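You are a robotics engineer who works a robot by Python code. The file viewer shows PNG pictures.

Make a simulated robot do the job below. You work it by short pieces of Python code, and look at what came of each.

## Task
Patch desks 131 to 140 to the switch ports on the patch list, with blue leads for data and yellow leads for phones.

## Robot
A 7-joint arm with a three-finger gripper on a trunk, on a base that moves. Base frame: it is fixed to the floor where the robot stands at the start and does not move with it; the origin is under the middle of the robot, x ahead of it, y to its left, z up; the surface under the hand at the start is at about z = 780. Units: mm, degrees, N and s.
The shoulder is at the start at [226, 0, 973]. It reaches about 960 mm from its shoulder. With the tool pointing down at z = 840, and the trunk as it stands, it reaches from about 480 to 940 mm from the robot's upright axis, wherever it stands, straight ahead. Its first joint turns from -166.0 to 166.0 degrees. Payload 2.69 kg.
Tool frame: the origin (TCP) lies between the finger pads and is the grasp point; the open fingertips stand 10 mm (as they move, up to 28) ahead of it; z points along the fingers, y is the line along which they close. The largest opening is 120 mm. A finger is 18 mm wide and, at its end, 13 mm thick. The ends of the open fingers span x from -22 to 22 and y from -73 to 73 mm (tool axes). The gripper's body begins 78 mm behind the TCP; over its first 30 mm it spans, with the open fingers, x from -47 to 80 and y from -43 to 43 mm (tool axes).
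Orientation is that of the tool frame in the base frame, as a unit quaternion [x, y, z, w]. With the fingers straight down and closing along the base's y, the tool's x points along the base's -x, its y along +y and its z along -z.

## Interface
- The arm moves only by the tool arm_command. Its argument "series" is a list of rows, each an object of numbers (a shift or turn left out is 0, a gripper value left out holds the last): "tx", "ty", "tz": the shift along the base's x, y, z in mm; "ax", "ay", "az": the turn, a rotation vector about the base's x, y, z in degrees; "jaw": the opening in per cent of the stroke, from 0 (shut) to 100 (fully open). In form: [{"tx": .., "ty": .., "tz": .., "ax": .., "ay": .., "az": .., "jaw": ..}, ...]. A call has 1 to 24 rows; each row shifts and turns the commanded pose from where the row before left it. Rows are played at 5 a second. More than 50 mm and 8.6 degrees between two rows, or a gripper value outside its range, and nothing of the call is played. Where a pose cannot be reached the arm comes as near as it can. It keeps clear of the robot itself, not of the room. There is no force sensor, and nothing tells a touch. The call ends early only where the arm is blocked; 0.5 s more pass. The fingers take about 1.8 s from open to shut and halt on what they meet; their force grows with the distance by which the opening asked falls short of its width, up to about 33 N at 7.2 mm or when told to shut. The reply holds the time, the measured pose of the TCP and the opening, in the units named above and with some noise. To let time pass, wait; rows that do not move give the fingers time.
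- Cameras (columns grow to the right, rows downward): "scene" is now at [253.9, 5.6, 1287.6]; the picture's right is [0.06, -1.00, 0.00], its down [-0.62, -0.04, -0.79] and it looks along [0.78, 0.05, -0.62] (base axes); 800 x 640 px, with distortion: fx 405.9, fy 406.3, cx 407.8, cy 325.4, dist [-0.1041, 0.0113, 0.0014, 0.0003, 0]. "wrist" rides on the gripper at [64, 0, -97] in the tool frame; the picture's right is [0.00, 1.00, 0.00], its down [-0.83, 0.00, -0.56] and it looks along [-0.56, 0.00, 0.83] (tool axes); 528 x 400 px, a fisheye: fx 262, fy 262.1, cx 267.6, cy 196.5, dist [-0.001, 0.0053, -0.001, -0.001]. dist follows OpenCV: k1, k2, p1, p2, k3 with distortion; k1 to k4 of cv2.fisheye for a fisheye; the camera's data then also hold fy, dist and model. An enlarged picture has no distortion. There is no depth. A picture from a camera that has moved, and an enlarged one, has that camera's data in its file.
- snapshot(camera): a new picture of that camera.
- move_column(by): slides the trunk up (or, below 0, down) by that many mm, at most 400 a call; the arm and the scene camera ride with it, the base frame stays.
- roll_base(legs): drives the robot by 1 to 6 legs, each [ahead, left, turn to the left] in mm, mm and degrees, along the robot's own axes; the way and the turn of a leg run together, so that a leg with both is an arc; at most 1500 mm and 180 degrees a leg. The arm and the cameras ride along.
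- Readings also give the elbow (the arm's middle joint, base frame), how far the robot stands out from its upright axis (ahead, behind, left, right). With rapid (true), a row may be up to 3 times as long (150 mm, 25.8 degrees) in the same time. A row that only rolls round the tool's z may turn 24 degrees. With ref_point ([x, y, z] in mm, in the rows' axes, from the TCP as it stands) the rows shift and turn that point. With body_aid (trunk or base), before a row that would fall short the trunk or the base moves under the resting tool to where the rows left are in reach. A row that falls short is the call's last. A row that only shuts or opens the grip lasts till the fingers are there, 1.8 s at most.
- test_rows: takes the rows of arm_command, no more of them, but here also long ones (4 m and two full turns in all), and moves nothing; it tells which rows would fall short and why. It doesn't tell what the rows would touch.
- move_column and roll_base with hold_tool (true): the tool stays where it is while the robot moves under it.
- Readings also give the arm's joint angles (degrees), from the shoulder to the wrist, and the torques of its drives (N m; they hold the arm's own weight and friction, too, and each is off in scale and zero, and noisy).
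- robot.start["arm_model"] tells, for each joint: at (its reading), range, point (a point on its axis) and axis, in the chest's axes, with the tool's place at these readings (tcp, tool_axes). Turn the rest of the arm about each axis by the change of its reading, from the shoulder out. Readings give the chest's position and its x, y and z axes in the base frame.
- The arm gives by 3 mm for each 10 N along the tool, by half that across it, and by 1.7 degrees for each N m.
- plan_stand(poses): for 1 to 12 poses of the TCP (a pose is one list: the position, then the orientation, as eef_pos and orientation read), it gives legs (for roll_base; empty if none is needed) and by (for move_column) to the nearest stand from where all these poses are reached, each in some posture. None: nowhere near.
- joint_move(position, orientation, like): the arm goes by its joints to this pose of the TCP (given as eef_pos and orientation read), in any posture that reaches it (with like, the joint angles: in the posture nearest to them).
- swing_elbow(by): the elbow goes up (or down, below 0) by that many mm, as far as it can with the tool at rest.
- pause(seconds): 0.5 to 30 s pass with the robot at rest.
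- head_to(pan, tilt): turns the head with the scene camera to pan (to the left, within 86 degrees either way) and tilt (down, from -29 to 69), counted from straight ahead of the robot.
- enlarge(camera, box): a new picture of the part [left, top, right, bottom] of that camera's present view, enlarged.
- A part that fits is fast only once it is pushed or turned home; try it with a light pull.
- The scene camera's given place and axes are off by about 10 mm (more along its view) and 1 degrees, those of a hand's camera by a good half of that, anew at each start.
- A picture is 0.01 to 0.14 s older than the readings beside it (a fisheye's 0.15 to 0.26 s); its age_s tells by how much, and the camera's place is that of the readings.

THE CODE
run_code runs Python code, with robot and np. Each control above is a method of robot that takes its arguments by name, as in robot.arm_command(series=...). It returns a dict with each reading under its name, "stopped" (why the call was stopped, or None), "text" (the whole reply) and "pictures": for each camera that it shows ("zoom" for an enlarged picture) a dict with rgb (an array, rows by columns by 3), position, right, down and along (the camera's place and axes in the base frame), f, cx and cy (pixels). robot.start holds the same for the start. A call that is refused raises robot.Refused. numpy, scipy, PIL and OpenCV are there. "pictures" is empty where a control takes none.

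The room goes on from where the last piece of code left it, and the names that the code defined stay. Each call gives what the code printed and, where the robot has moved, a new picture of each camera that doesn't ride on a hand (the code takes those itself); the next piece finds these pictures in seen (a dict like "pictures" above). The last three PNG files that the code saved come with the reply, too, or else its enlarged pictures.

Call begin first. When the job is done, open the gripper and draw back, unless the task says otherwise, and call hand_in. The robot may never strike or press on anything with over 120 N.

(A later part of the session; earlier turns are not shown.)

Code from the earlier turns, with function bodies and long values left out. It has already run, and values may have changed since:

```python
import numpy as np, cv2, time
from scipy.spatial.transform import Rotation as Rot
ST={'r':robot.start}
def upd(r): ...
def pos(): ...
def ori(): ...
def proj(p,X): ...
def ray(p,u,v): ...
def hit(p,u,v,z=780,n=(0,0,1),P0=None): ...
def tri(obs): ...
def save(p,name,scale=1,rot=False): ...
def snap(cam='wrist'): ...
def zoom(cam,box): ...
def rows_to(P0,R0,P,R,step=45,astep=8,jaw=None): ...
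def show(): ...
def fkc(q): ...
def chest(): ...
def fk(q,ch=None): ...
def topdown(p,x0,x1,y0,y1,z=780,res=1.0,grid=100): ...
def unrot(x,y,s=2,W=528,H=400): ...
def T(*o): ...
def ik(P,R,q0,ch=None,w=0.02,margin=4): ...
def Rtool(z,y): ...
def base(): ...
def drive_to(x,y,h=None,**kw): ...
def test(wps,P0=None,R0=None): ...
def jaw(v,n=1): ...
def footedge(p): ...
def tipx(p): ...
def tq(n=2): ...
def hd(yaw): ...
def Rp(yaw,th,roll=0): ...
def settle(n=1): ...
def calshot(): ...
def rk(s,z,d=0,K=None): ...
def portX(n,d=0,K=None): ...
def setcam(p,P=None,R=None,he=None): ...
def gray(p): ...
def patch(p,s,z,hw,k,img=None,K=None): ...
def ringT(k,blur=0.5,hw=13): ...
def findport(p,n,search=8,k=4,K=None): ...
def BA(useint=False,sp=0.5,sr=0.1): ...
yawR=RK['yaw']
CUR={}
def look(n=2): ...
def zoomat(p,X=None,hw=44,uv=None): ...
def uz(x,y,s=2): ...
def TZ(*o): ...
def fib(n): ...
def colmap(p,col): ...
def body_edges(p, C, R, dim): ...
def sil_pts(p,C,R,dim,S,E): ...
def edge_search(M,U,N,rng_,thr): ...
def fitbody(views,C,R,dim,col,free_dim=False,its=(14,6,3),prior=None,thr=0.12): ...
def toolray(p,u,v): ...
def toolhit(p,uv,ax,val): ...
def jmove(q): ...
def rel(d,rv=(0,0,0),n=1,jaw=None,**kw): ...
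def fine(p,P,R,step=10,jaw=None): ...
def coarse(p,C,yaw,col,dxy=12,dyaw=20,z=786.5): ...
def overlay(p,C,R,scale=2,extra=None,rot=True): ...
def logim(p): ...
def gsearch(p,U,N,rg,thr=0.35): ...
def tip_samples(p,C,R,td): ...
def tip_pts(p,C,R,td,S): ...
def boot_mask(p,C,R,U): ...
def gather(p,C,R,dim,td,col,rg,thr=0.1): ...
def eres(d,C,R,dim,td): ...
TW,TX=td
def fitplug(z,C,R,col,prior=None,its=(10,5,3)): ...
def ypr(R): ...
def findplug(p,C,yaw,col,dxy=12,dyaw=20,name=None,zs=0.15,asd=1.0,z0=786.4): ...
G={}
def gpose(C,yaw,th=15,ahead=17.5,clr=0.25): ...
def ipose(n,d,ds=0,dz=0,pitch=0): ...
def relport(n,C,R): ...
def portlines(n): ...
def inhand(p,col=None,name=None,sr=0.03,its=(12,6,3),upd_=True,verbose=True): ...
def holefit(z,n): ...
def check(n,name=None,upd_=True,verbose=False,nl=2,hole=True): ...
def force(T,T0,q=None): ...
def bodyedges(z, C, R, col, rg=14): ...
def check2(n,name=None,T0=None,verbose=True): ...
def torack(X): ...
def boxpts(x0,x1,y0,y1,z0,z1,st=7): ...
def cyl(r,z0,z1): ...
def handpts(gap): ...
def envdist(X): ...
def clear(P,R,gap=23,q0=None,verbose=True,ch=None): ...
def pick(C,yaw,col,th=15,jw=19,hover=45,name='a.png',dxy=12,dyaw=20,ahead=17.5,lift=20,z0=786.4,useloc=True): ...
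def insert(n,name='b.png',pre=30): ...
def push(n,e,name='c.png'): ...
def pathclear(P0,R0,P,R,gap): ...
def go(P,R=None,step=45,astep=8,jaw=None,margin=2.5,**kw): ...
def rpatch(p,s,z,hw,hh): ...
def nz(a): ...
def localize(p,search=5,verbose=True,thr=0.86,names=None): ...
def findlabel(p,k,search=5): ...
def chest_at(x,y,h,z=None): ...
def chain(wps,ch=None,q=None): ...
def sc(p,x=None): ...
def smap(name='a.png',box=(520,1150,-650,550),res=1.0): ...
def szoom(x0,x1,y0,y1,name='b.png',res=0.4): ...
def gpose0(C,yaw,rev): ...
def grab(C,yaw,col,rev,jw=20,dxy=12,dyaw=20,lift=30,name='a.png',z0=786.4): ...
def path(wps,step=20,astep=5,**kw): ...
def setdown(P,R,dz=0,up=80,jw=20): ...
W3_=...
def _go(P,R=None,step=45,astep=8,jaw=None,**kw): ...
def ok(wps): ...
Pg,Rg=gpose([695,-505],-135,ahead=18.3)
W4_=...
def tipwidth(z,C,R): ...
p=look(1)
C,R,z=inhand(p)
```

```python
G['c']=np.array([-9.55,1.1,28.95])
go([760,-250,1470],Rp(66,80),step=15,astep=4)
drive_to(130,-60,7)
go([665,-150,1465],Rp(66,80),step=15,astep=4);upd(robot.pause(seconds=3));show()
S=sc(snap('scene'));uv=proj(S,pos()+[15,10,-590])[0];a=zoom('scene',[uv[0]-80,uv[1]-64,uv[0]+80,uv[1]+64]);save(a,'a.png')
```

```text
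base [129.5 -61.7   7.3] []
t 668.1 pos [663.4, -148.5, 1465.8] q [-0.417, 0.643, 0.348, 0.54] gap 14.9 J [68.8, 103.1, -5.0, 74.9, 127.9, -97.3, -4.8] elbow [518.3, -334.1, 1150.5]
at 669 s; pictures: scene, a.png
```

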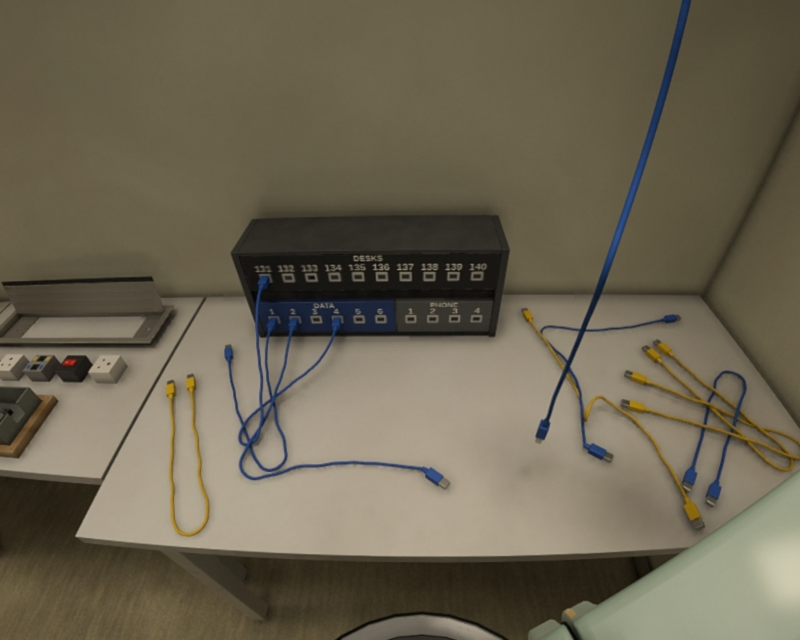

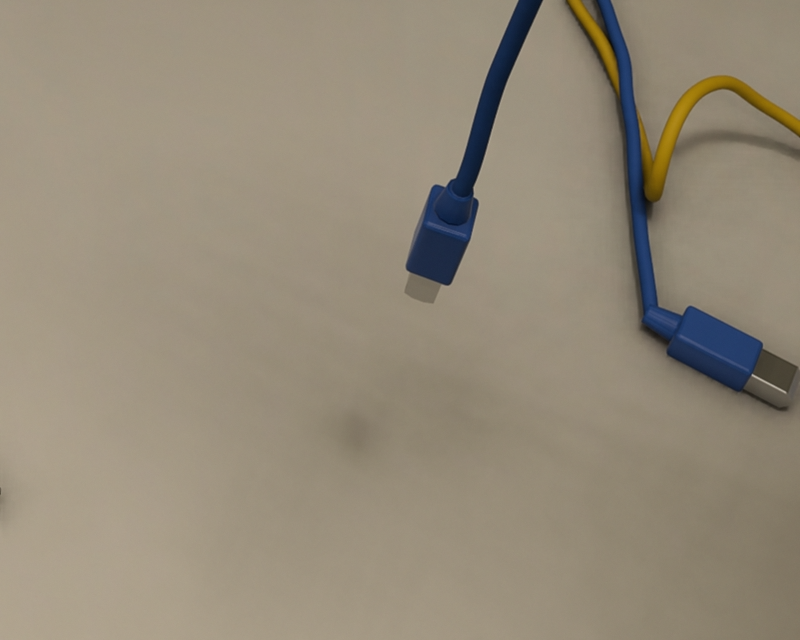

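```python
LAY=[([645,-150,1395],Rp(66,76)),([675,-75,1320],Rp(66,68)),([735,60,1175],Rp(60,48)),([795,190,1035],Rp(30,25)),([835,225,925],Rp(10,15))]
if ok(LAY):
    path(LAY,step=18,astep=4);go(*ipose('D3',30),step=20);p,e,a=check('D3','a.png',verbose=True);save(p,'b.png',2,True)
```

```text
every row is in reach
  in hand: moved [-0.22 -0.09 -0.28] [ 0.72 -2.07  0.02] tool [-9.25  1.01 29.14] n83+19 tipmed0.16 med0.47
D3 d,s,z [31.14  0.02  2.03] ypr [ 0.52 -2.08 -0.05] tool [-9.25  1.01 29.14] np 15 hole [nan nan nan] T [ 1.29 27.62  8.56 -1.14 -0.67  0.14]
at 683 s; pictures: scene, a.png, b.png
```

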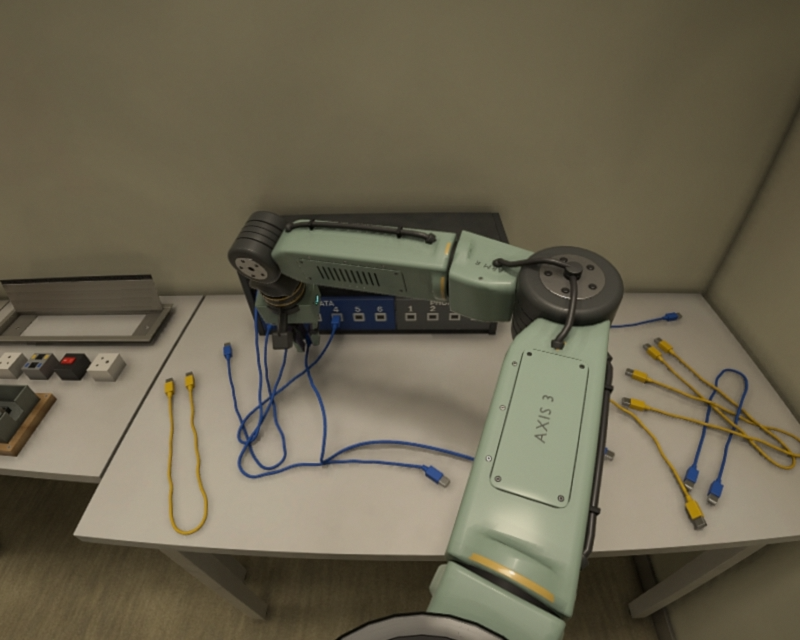

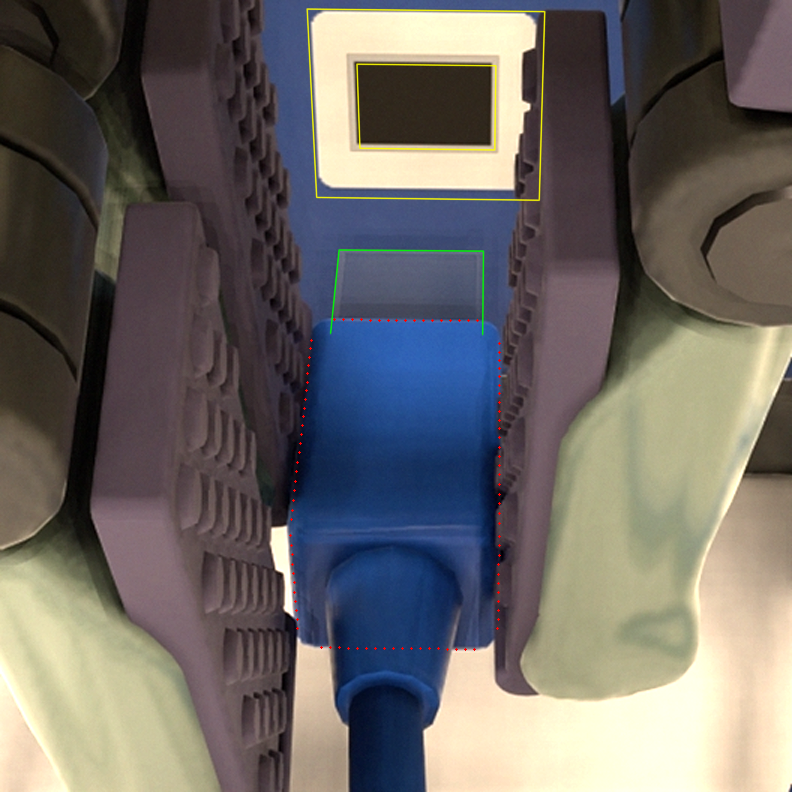

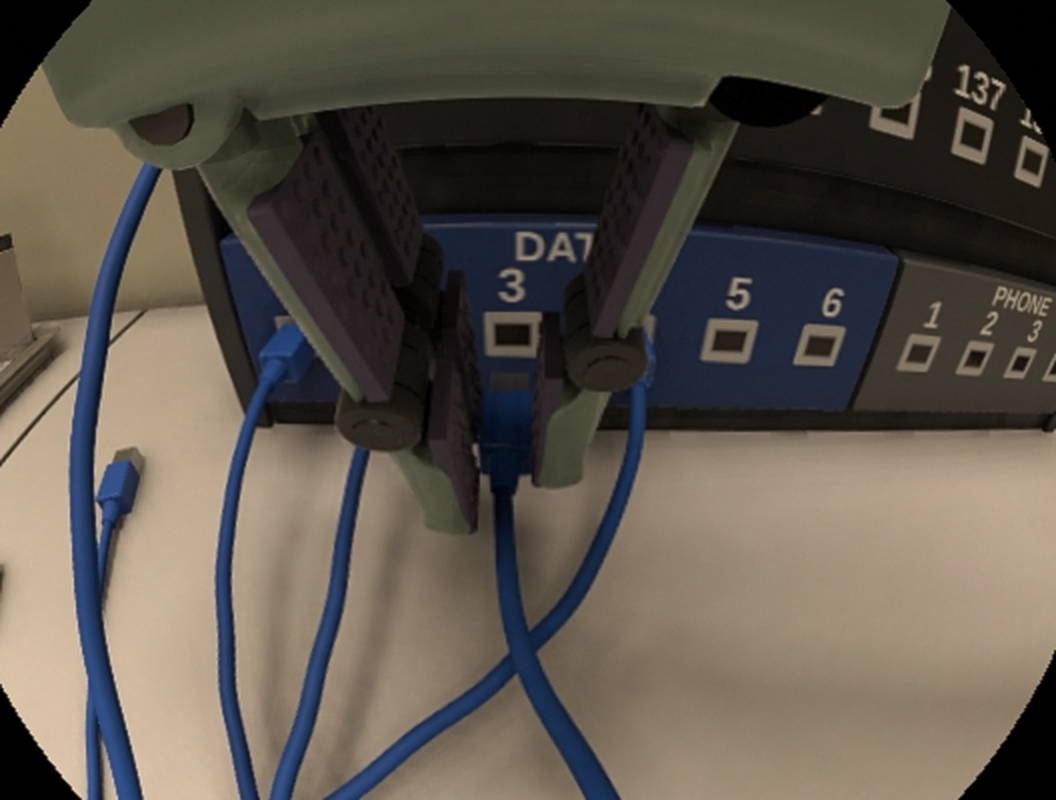

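```python
G['c']=np.array([-9.6,1.05,29.65]);G['r']=Rp(0,15).inv()*Rot.from_euler('Y',1.0,degrees=True)
insert('D3',pre=15);print(ypr(Rp(0,15)*G['r']))
```

```text
in hand: moved [-0.04  0.   -0.04] [-0.81  0.58 -0.  ] tool [-9.56  1.05 29.68] n83+21 tipmed0.24 med0.45
D3 d,s,z [14.36 -0.48  1.04] ypr [-0.54  0.35 -0.04] tool [-9.56  1.05 29.68] np 12 hole [ 0.21 -0.37  0.22] T [ 1.55 28.74  8.41 -0.81 -0.58  0.16]
D3 d,s,z [ 5.14 -0.31 -0.35] ypr [-0.48  0.15 -0.04] tool [-9.56  1.05 29.67] np 12 hole [ 0.23 -0.4   0.14] T [ 1.45 29.    8.46 -0.77 -0.61  0.18]
D3 d,s,z [ 2.26 -0.24  0.05] ypr [-0.07 -0.36 -0.06] tool [-9.57  1.04 29.67] np 12 hole [ 0.24 -0.38  0.09] T [ 1.56 29.3   8.36 -0.94 -0.61  0.2 ]
D3 d,s,z [ 0.68 -0.04  0.09] ypr [-0.06 -0.35 -0.05] slip [-0.07  0.14] np 11 F [-0.24 -0.02  0.31]
D3 d,s,z [-1.36 -0.03  0.13] ypr [-0.07 -0.34 -0.02] slip [-0.04  0.01] np 11 F [-0.11  0.05  0.39]
D3 d,s,z [-3.36  0.   -0.01] ypr [-0.03 -0.3   0.  ] slip [-0.02  0.01] np 11 F [ 1.63 -0.26  0.32]
D3 d,s,z [-4.98  0.06 -0.01] ypr [-0.05 -0.12 -0.06] slip [-0.05  0.02] np 11 F [3.98 0.28 0.44]
D3 d,s,z [-7.89  0.03 -0.02] ypr [-0.07  0.02 -0.04] slip [-0.1   0.04] np 10 F [5.79 0.23 0.98]
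D3 d,s,z [-9.22  0.05 -0.06] ypr [-0.05  0.2  -0.12] slip [-0.1   0.03] np 10 F [9.54 1.31 0.4 ]
D3 d,s,z [-12.46   0.3   -0.  ] ypr [-0.04  0.16 -0.11] slip [-0.1   0.18] np 9 F [8.54 1.34 0.82]
D3 d,s,z [-13.73   0.27  -0.03] ypr [-0.05  0.22 -0.13] slip [-0.07  0.26] np 9 F [10.14  1.68  0.58]
D3 d,s,z [-13.73   0.27  -0.03] ypr [-0.06  0.33 -0.16] slip [-0.09  0.25] np 9 F [12.15  2.41  0.31]
D3 d,s,z [-13.75   0.25   0.06] ypr [-0.06 -0.55  0.04] slip [-0.06  0.26] np 9 F [-4.32 -1.42  1.59]
SEATED D3 depth 13.73 pull 4.3 N
[-0.89  1.34 -0.01]
at 707 s; pictures: scene, b.png, c.png
```

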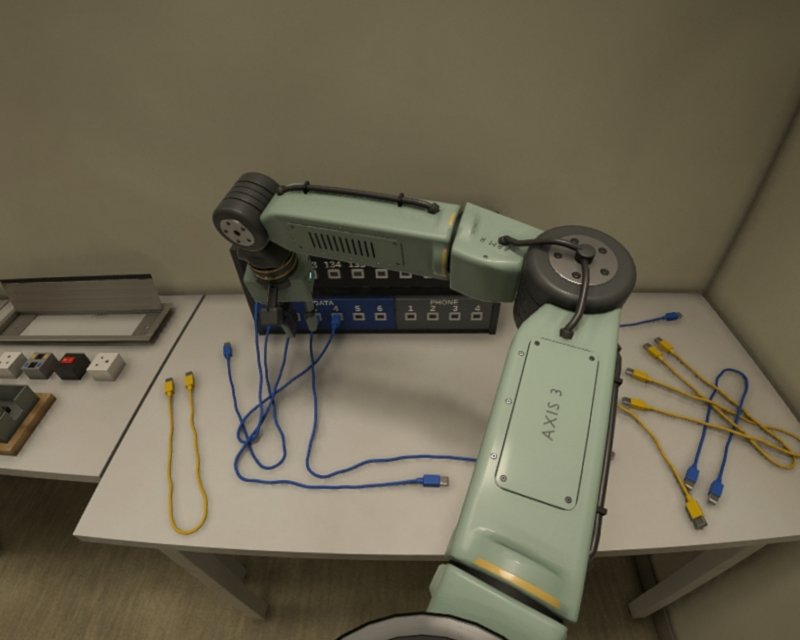

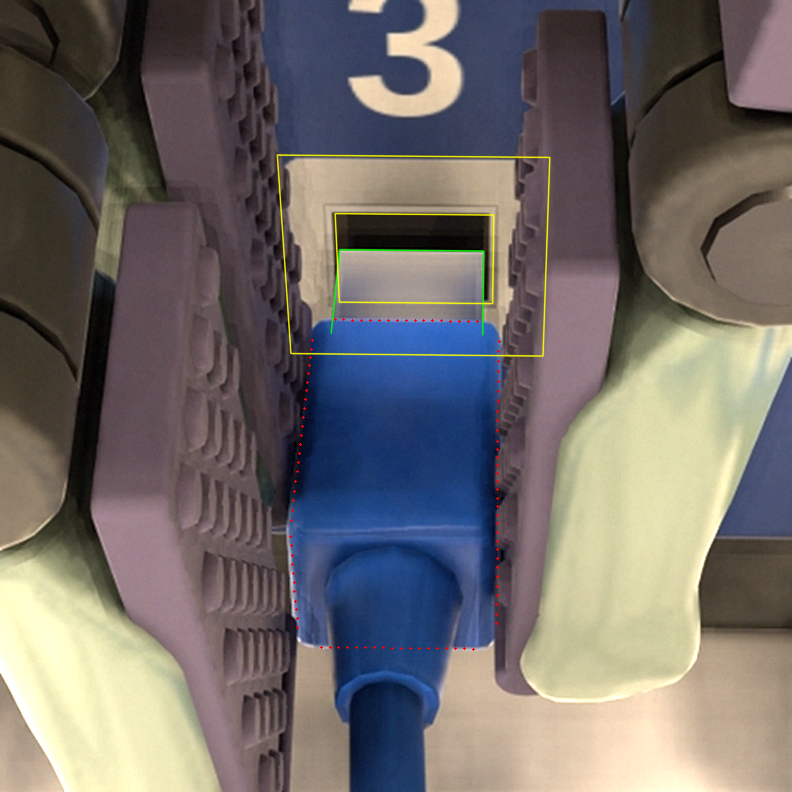

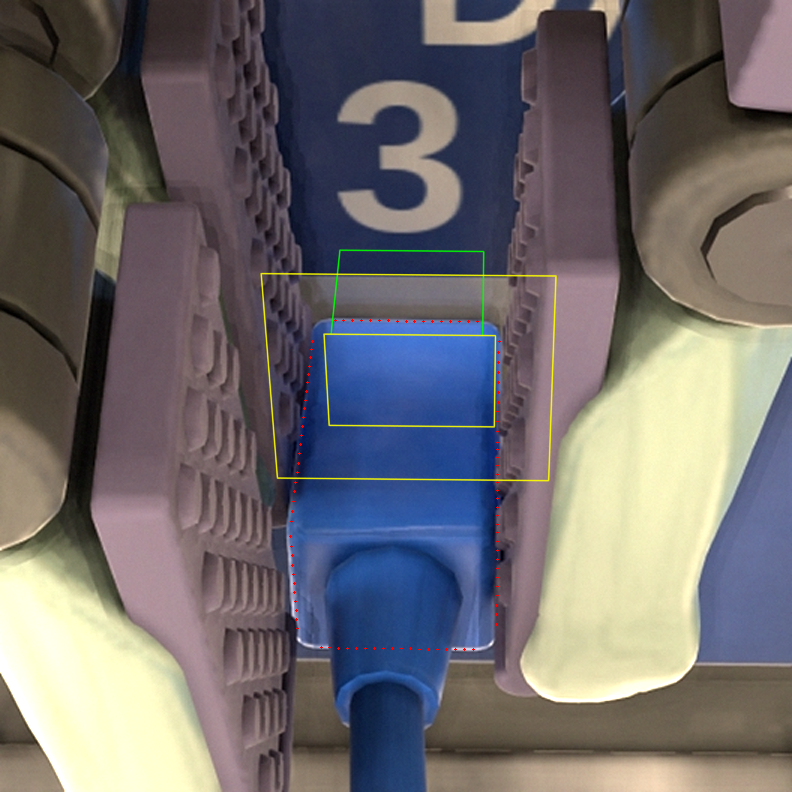

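```python
def pick(C,yaw,col,th=15,jw=19,hover=45,name='a.png',dxy=12,dyaw=20,ahead=18.3,lift=20,z0=786.2,useloc=True,touch=True):
    L=(lambda p:localize(p,verbose=False)) if useloc else (lambda p:p)
    Pg,Rg=gpose(C,yaw,th,ahead)
    go(Pg+[0,0,hover],Rg,jaw=jw);p=L(look());C,R,z=findplug(p,C,yaw,col,dxy,dyaw,z0=z0);yaw=ypr(R)[0];Pg,Rg=gpose(C,yaw,th,ahead)
    fine(p,Pg+[0,0,15],Rg);p=L(look(3));C,R,z=findplug(p,C,yaw,col,4,6,z0=z0);yaw=ypr(R)[0];Pg,Rg=gpose(C,yaw,th,ahead);T0=CUR['T']
    fine(p,Pg,Rg,step=5)
    for k in range(3):
        for j in range(4):
            p=L(look(3));CUR['C']=p['tcp'];F=force(CUR['T'],T0)
            if F[2]<-2.3 or not touch or p['tcp'][2]<Pg[2]-2.5: break
            rel([0,0,-1])
        zr=p['tcp'][2];touched=F[2]<-2.3 and abs(zr-Pg[2])<2.6
        if touched and 'nports' not in p:
            t=p['tcp'].copy();t[2]=Pg[2]-0.3;p=setcam(p,t);p['tcp']=t
        C,R,z=findplug(p,C,yaw,col,4,4,z0=z0,zs=0.05);yaw=ypr(R)[0];Pg,Rg=gpose(C,yaw,th,ahead);e=p['tcp']-Pg
        print('at grip: err fwd,lat,z',np.array([e@hd(yaw),e@hd(yaw+90),e[2]]),'read z %.1f'%zr,'F',F,'touched',touched)
        if abs(e@hd(yaw))<1.0 and abs(e@hd(yaw+90))<2 or k==2: break
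        rel([0,0,3]);rel([-e[0],-e[1],0]);rel([0,0,-2.5])
    if e[2]>2.5: raise RuntimeError('finger stands on something')
    c=p['R'].inv().apply(C-p['tcp']);c[1]=1.0
    G.clear();G.update(col=col,c=c,r=Rp(0,th).inv()*Rot.from_euler('Y',ypr(R)[1]*0.5,degrees=True),slip=0)
    jaw(0);rel([0,0,lift],n=4);p=L(look());print('gap',ST['r']['finger_gap']);inhand(p,name=name);print('   plug ypr in tool',ypr(Rp(0,th)*G['r']))
go(rk(113,1030,110),Rp(yawR,15),step=25);drive_to(150,30,7)
go([800,420,1020],Rp(25,15));go([830,395,900],Rp(28,15),jaw=19);p=localize(look());save(p,'b.png',2,True)
C,R,z=findplug(p,[865,403],28,'b',18,25,name='a.png');clear(*gpose(C,ypr(R)[0]))
```

```text
base [148.4  28.3   7.5] []
loc 7 marks [ 0.55  0.53  1.17  0.    0.01 -0.02] rms 0.05
plug [863.51 406.88 786.37] ypr [28.38 -0.76  0.14] score 2.00 n51+19 inl70 med0.11
clear hand(rack,back,right) [ 45. 175. 960.] arm [ 83. 207. 582.] ik err 0.0 [ 20.  94. -92.  98.  81. -80.  59.]
at 713 s; pictures: scene, b.png, a.png
```

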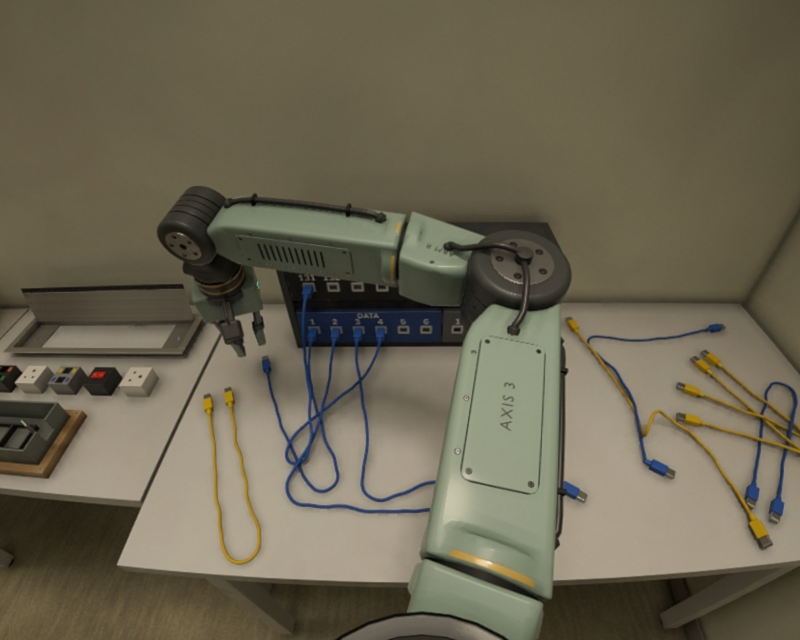

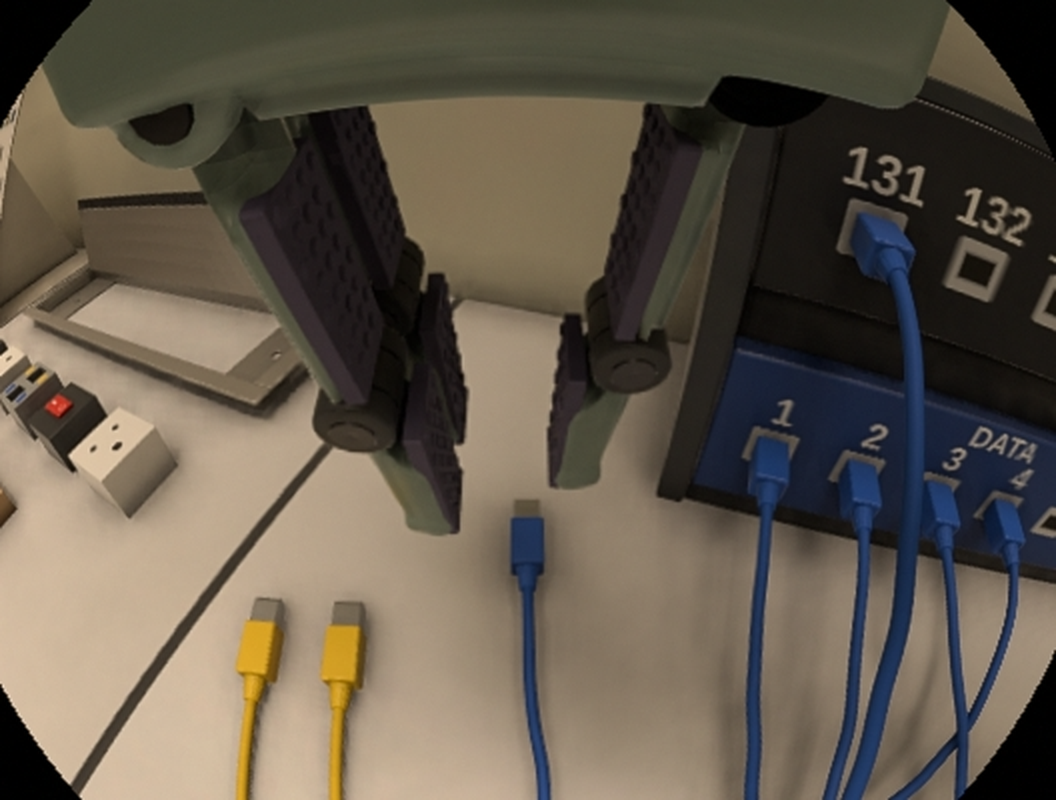

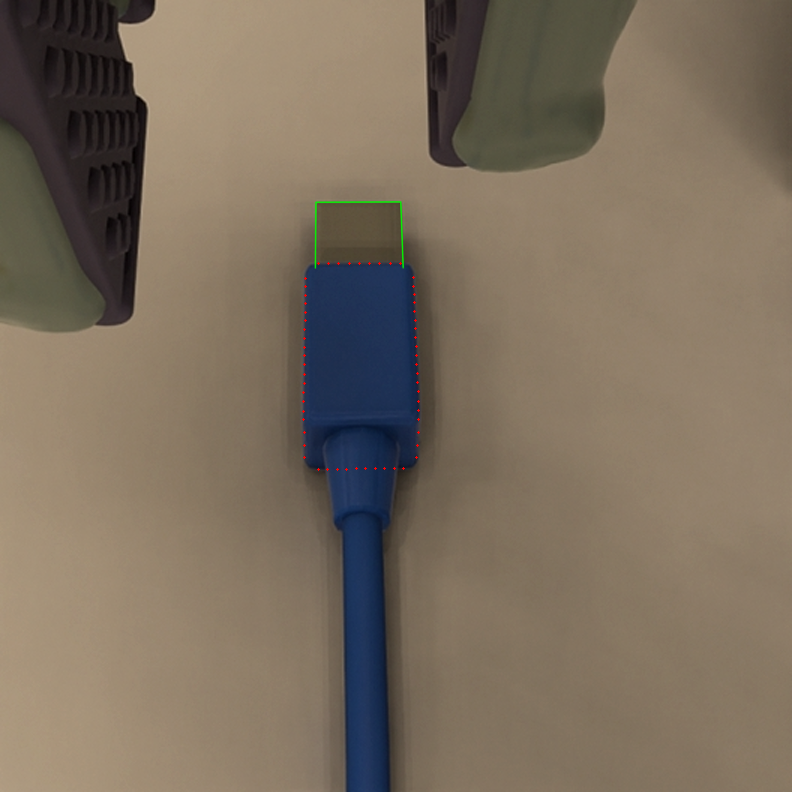

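```python
pick(C,28.4,'b')
path([(rk(270,940,125),Rp(22,15)),(rk(200,985,125),Rp(5,15)),(rk(115,980,110),Rp(0,15))]);go(*ipose('133',45),step=15)
insert('133')
```

```text
plug [863.38 406.72 786.18] ypr [28.33 -0.69 -0.36] score 2.00 n58+21 inl78 med0.21
plug [863.21 406.56 786.18] ypr [28.45 -0.35 -0.16] score 2.00 n72+21 inl83 med0.30
plug [863.51 406.51 786.2 ] ypr [28.24 -0.27 -1.06] score 2.00 n69+21 inl78 med0.38
at grip: err fwd,lat,z [0.08 0.02 0.22] read z 812.5 F [-0.36 -0.23 -2.64] touched True
gap 14.8
  in hand: moved [ 0.35 -0.01  0.36] [-1.06 -0.13 -0.  ] tool [-11.17   0.99  29.9 ] n86+21 tipmed0.13 med0.60
   plug ypr in tool [-1.06 -0.26  0.  ]
  in hand: moved [ 0.12 -0.08  0.12] [ 0.36  0.42 -0.  ] tool [-11.31   0.91  29.82] n73+21 tipmed0.14 med0.50
133 d,s,z [30.53  1.72  1.44] ypr [ 0.16  0.57 -0.14] tool [-11.31   0.91  29.82] np 24 hole [nan nan nan] T [ 1.65 24.82  7.99 -1.79 -0.55  0.18]
133 d,s,z [ 4.9  -1.65 -0.1 ] ypr [ 0.04 -0.81 -0.15] tool [-11.18   0.96  29.89] np 24 hole [ 0.39 -0.52  0.03] T [ 1.58 26.08  8.2  -1.64 -0.57  0.2 ]
133 d,s,z [2.76 1.54 0.32] ypr [ 0.26 -0.02  0.38] tool [-11.14   0.95  29.92] np 21 hole [ 0.33 -0.47  0.08] T [ 1.57 26.47  8.19 -1.62 -0.5   0.27]
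133 d,s,z [ 1.71 -0.55  0.23] ypr [0.08 0.05 0.37] tool [-11.16   0.95  29.91] np 23 hole [ 0.35 -0.51  0.07] T [ 1.25 26.67  8.11 -1.58 -0.54  0.24]
133 d,s,z [ 1.72 -0.54  0.19] ypr [0.06 0.1  0.37] tool [-11.17   0.97  29.91] np 23 hole [ 0.35 -0.51  0.09] T [ 1.38 26.48  7.97 -1.58 -0.51  0.23]
133 d,s,z [ 1.73 -0.07 -0.36] ypr [-0.15  0.03  0.38] tool [-11.16   0.95  29.91] np 22 hole [ 0.33 -0.45  0.08] T [ 1.54 26.61  8.21 -1.6  -0.55  0.24]
133 d,s,z [-1.05  0.29 -0.4 ] ypr [-0.14  0.04  0.38] slip [0.   0.41] np 23 F [-0.02 -0.07  0.16]
133 d,s,z [-2.85  0.88 -0.13] ypr [-0.24  0.12  0.31] slip [0.27 0.43] np 22 F [ 1.94  1.73 -0.04]
133 d,s,z [-3.92  0.72 -0.06] ypr [-0.18  0.2   0.31] slip [0.26 0.42] np 23 F [ 3.47  1.88 -0.4 ]
133 d,s,z [-7.12  0.67 -0.11] ypr [-0.16  0.29  0.34] slip [0.2  0.39] np 23 F [4.87 1.36 0.48]
133 d,s,z [-8.6   0.69 -0.12] ypr [-0.19  0.39  0.28] slip [0.17 0.36] np 23 F [ 9.57  2.85 -2.04]
133 d,s,z [-11.81   0.7   -0.12] ypr [-0.19  0.43  0.26] slip [0.57 0.19] np 21 F [ 9.02  2.81 -2.09]
133 d,s,z [-12.61   0.67  -0.15] ypr [-0.18  0.55  0.25] slip [0.19 0.37] np 21 F [ 9.28  2.91 -0.36]
133 d,s,z [-13.49   0.71  -0.15] ypr [-0.12  0.59  0.22] slip [0.28 0.36] np 21 F [12.76  3.59 -2.28]
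133 d,s,z [-13.55   0.72  -0.19] ypr [-0.09  0.75  0.18] slip [0.28 0.35] np 22 F [15.7   4.38 -2.48]
133 d,s,z [-13.49   0.68  -0.1 ] ypr [-0.12 -0.17  0.38] slip [0.29 0.18] np 19 F [-3.45 -0.1   0.02]
SEATED 133 depth 13.55 pull 3.5 N
at 759 s; pictures: scene, a.png, b.png, c.png
```

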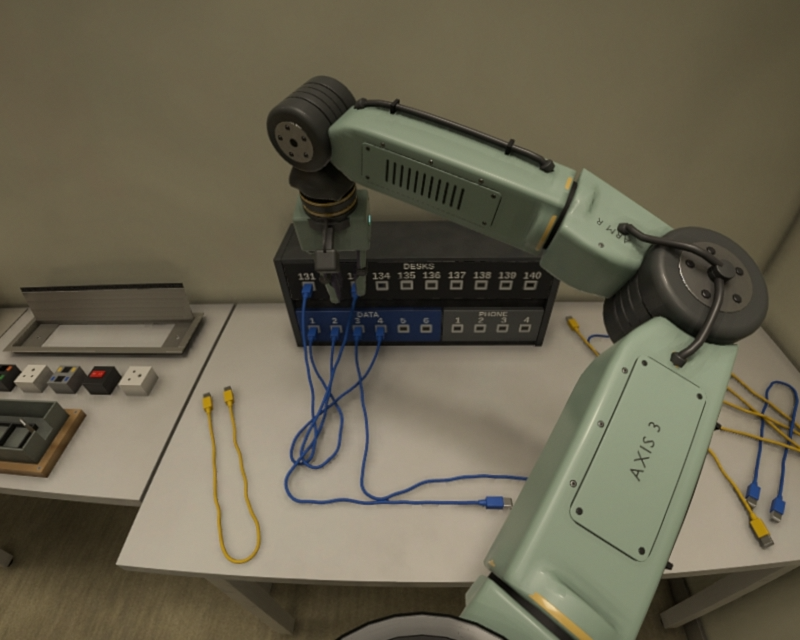

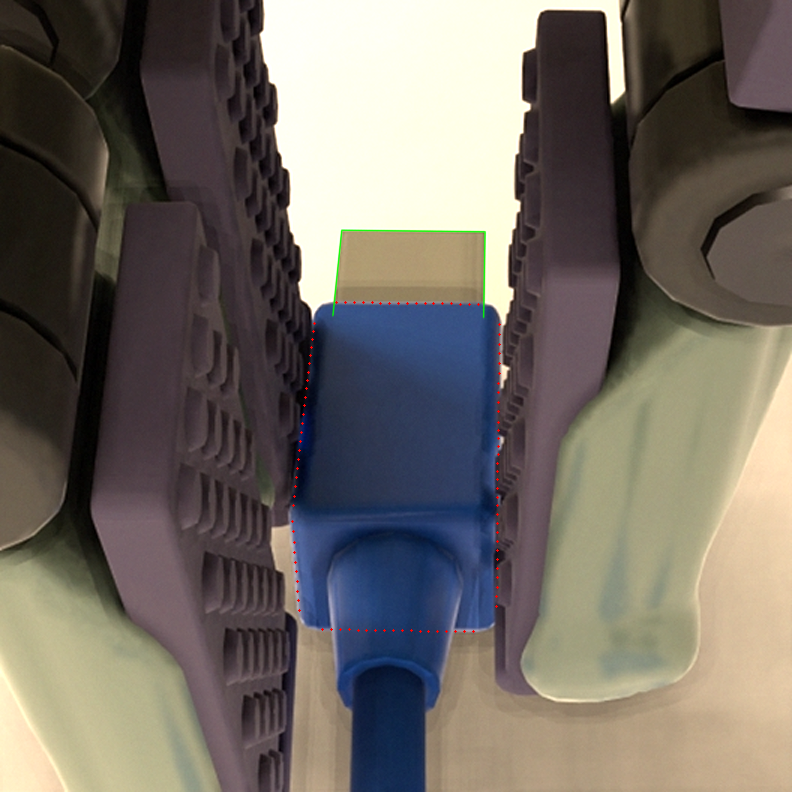

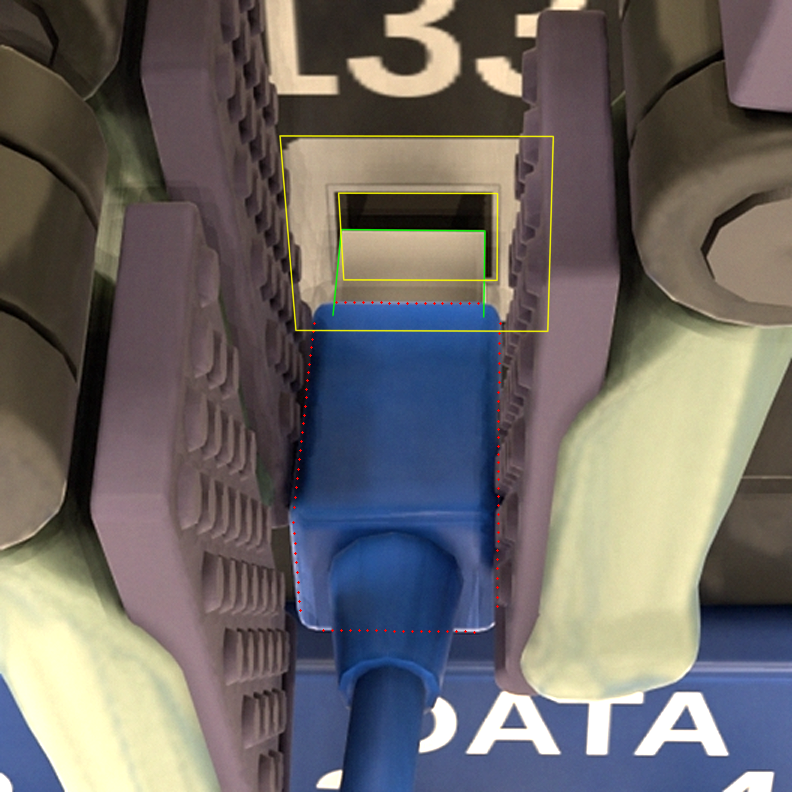

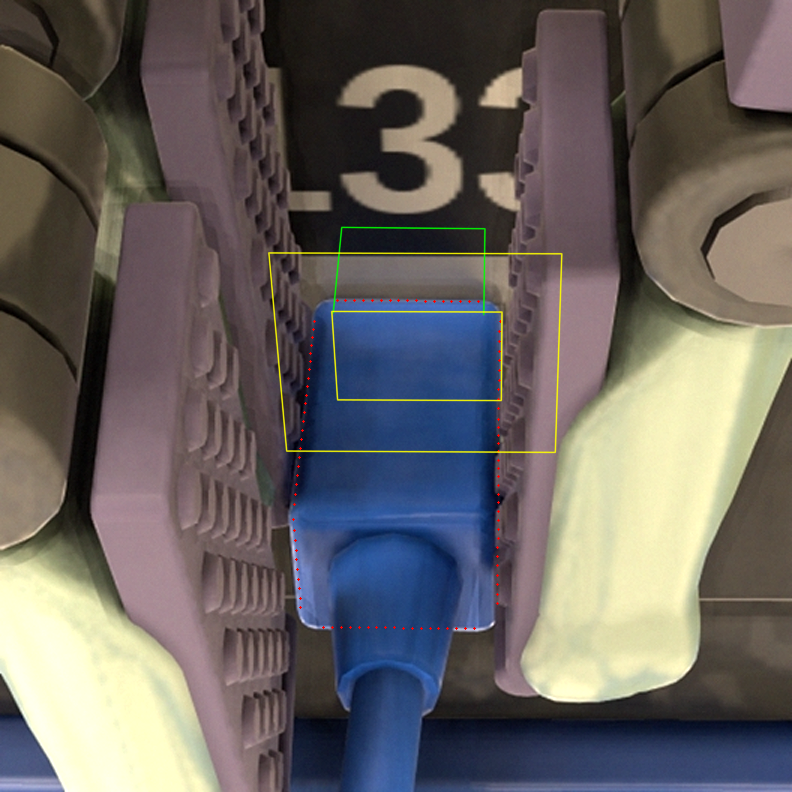

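```python
go([760,50,1080],Rp(0,20));drive_to(140,-200,7);go([860,-400,1100],Rp(0,25))
S=smap('a.png');szoom(580,1150,-650,50,'b.png',0.55)
z=zoom('scene',[420,330,553,436]);save(z,'c.png')
```

```text
base [ 139.9 -200.7    6.9] []
at 766 s; pictures: scene, a.png, b.png, c.png
```

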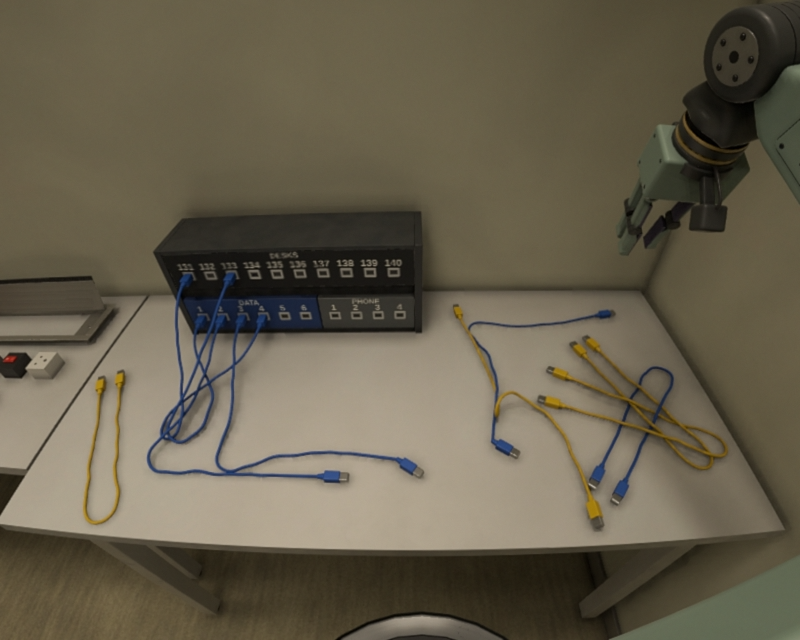

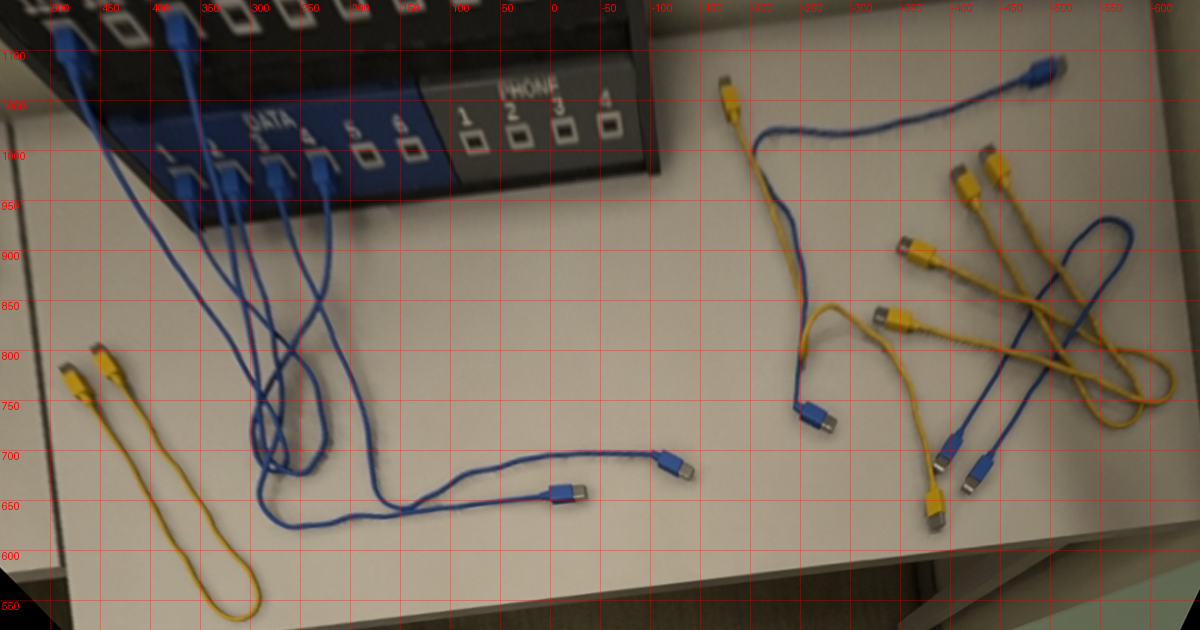

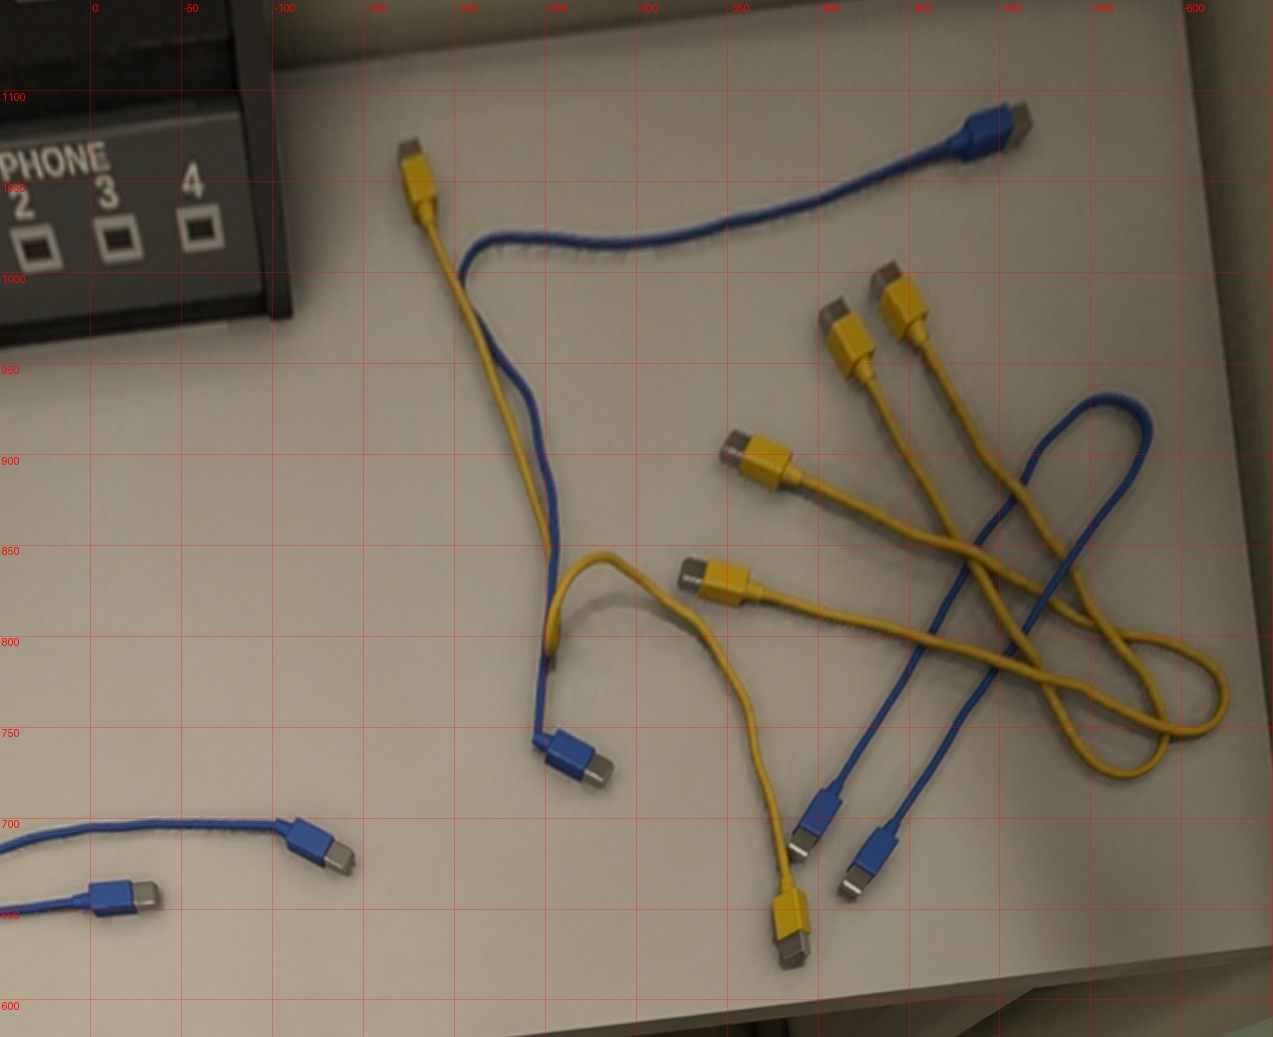

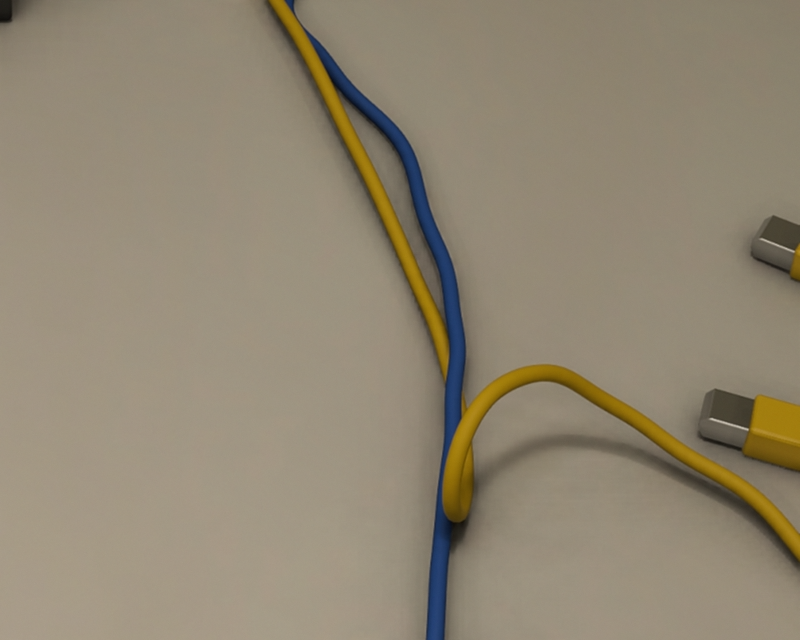

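```python
go([800,-330,1080],Rp(-30,20));drive_to(250,-220,7)
Pg,Rg=gpose([1077,-492],-73,ahead=18.3)
W5_=[([1020,-420,950],Rp(-65,15)),(Pg+[0,0,45],Rg),(Pg,Rg),([1045,-420,940],Rp(-65,15)),([950,-290,1100],Rp(-20,28)),([860,-180,1210],Rp(35,45)),([840,0,1100],Rp(45,30)),([840,120,960],Rp(20,15)),ipose('D5',40)]
chain(W5_)
if ok(W5_):
    go(*W5_[0]);pick([1077,-492],-73,'b',name='c.png');path(W5_[3:6]);save(snap('scene'),'a.png');path(W5_[6:8]);show()
```

```text
base [ 249.3 -224.     6.9] []
clear hand(rack,back,right) [212.  94. 163.] arm [267. 101.  89.] ik err 0.0 [  70.  102.  -80.   88.   86. -100.   89.]
clear hand(rack,back,right) [260.  50. 104.] arm [275.  49. 100.] ik err 0.0 [ 64.  95. -88.  73.  79. -93.  88.]
clear hand(rack,back,right) [260.  50. 104.] arm [264.  49.  98.] ik err 0.0 [ 65.  91. -90.  73.  76. -90.  89.]
clear hand(rack,back,right) [212.  69. 160.] arm [263.  76.  98.] ik err 0.0 [ 67. 101. -82.  83.  85. -99.  87.]
clear hand(rack,back,right) [178. 150. 297.] arm [326. 234.  89.] ik err 0.0 [  75.  107.  -57.  110.   92. -103.   65.]
clear hand(rack,back,right) [237. 231. 341.] arm [433. 358.  82.] ik err 0.0 [ 70.  97. -30. 117. 106. -98.  29.]
clear hand(rack,back,right) [136. 231. 526.] arm [313. 301. 165.] ik err 0.0 [ 49. 104. -49. 122. 105. -92.  43.]
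clear hand(rack,back,right) [ 85. 221. 693.] arm [196. 246. 304.] ik err 0.0 [ 23. 106. -76. 113.  96. -93.  79.]
clear hand(rack,back,right) [ 55. 194. 725.] arm [120. 226. 335.] ik err 0.0 [ 17.  99. -88. 110.  85. -89.  92.]
every row is in reach
plug [1076.84 -490.76  786.05] ypr [-71.12  -0.79   0.04] score 2.00 n58+17 inl75 med0.19
plug [1076.41 -490.15  786.26] ypr [-71.39  -0.54  -1.2 ] score 2.00 n72+17 inl82 med0.33
plug [1077.1  -489.56  786.15] ypr [-71.26  -0.28  -0.35] score 2.00 n69+19 inl81 med0.31
at grip: err fwd,lat,z [ 1.15 -0.25 -0.3 ] read z 812.0 F [-0.41 -1.68 -2.45] touched True
plug [1075.95 -489.46  786.16] ypr [-71.25  -0.34  -0.18] score 2.00 n69+20 inl82 med0.26
at grip: err fwd,lat,z [-0.28 -0.51 -0.3 ] read z 813.3 F [ 0.23  0.34 -2.86] touched True
gap 14.7
  in hand: moved [0.39 0.08 0.4 ] [-0.3  -0.06 -0.01] tool [-11.8    1.08  29.47] n84+21 tipmed0.08 med0.63
   plug ypr in tool [-0.3  -0.23 -0.01]
t 799.2 pos [839.5, 121.4, 958.3] q [-0.172, 0.976, 0.022, 0.128] gap 14.7 J [23.0, 106.8, -76.6, 113.2, 96.1, -92.4, 79.2] elbow [814.1, -259.1, 1139.9]
at 799 s; pictures: scene, c.png, a.png
```

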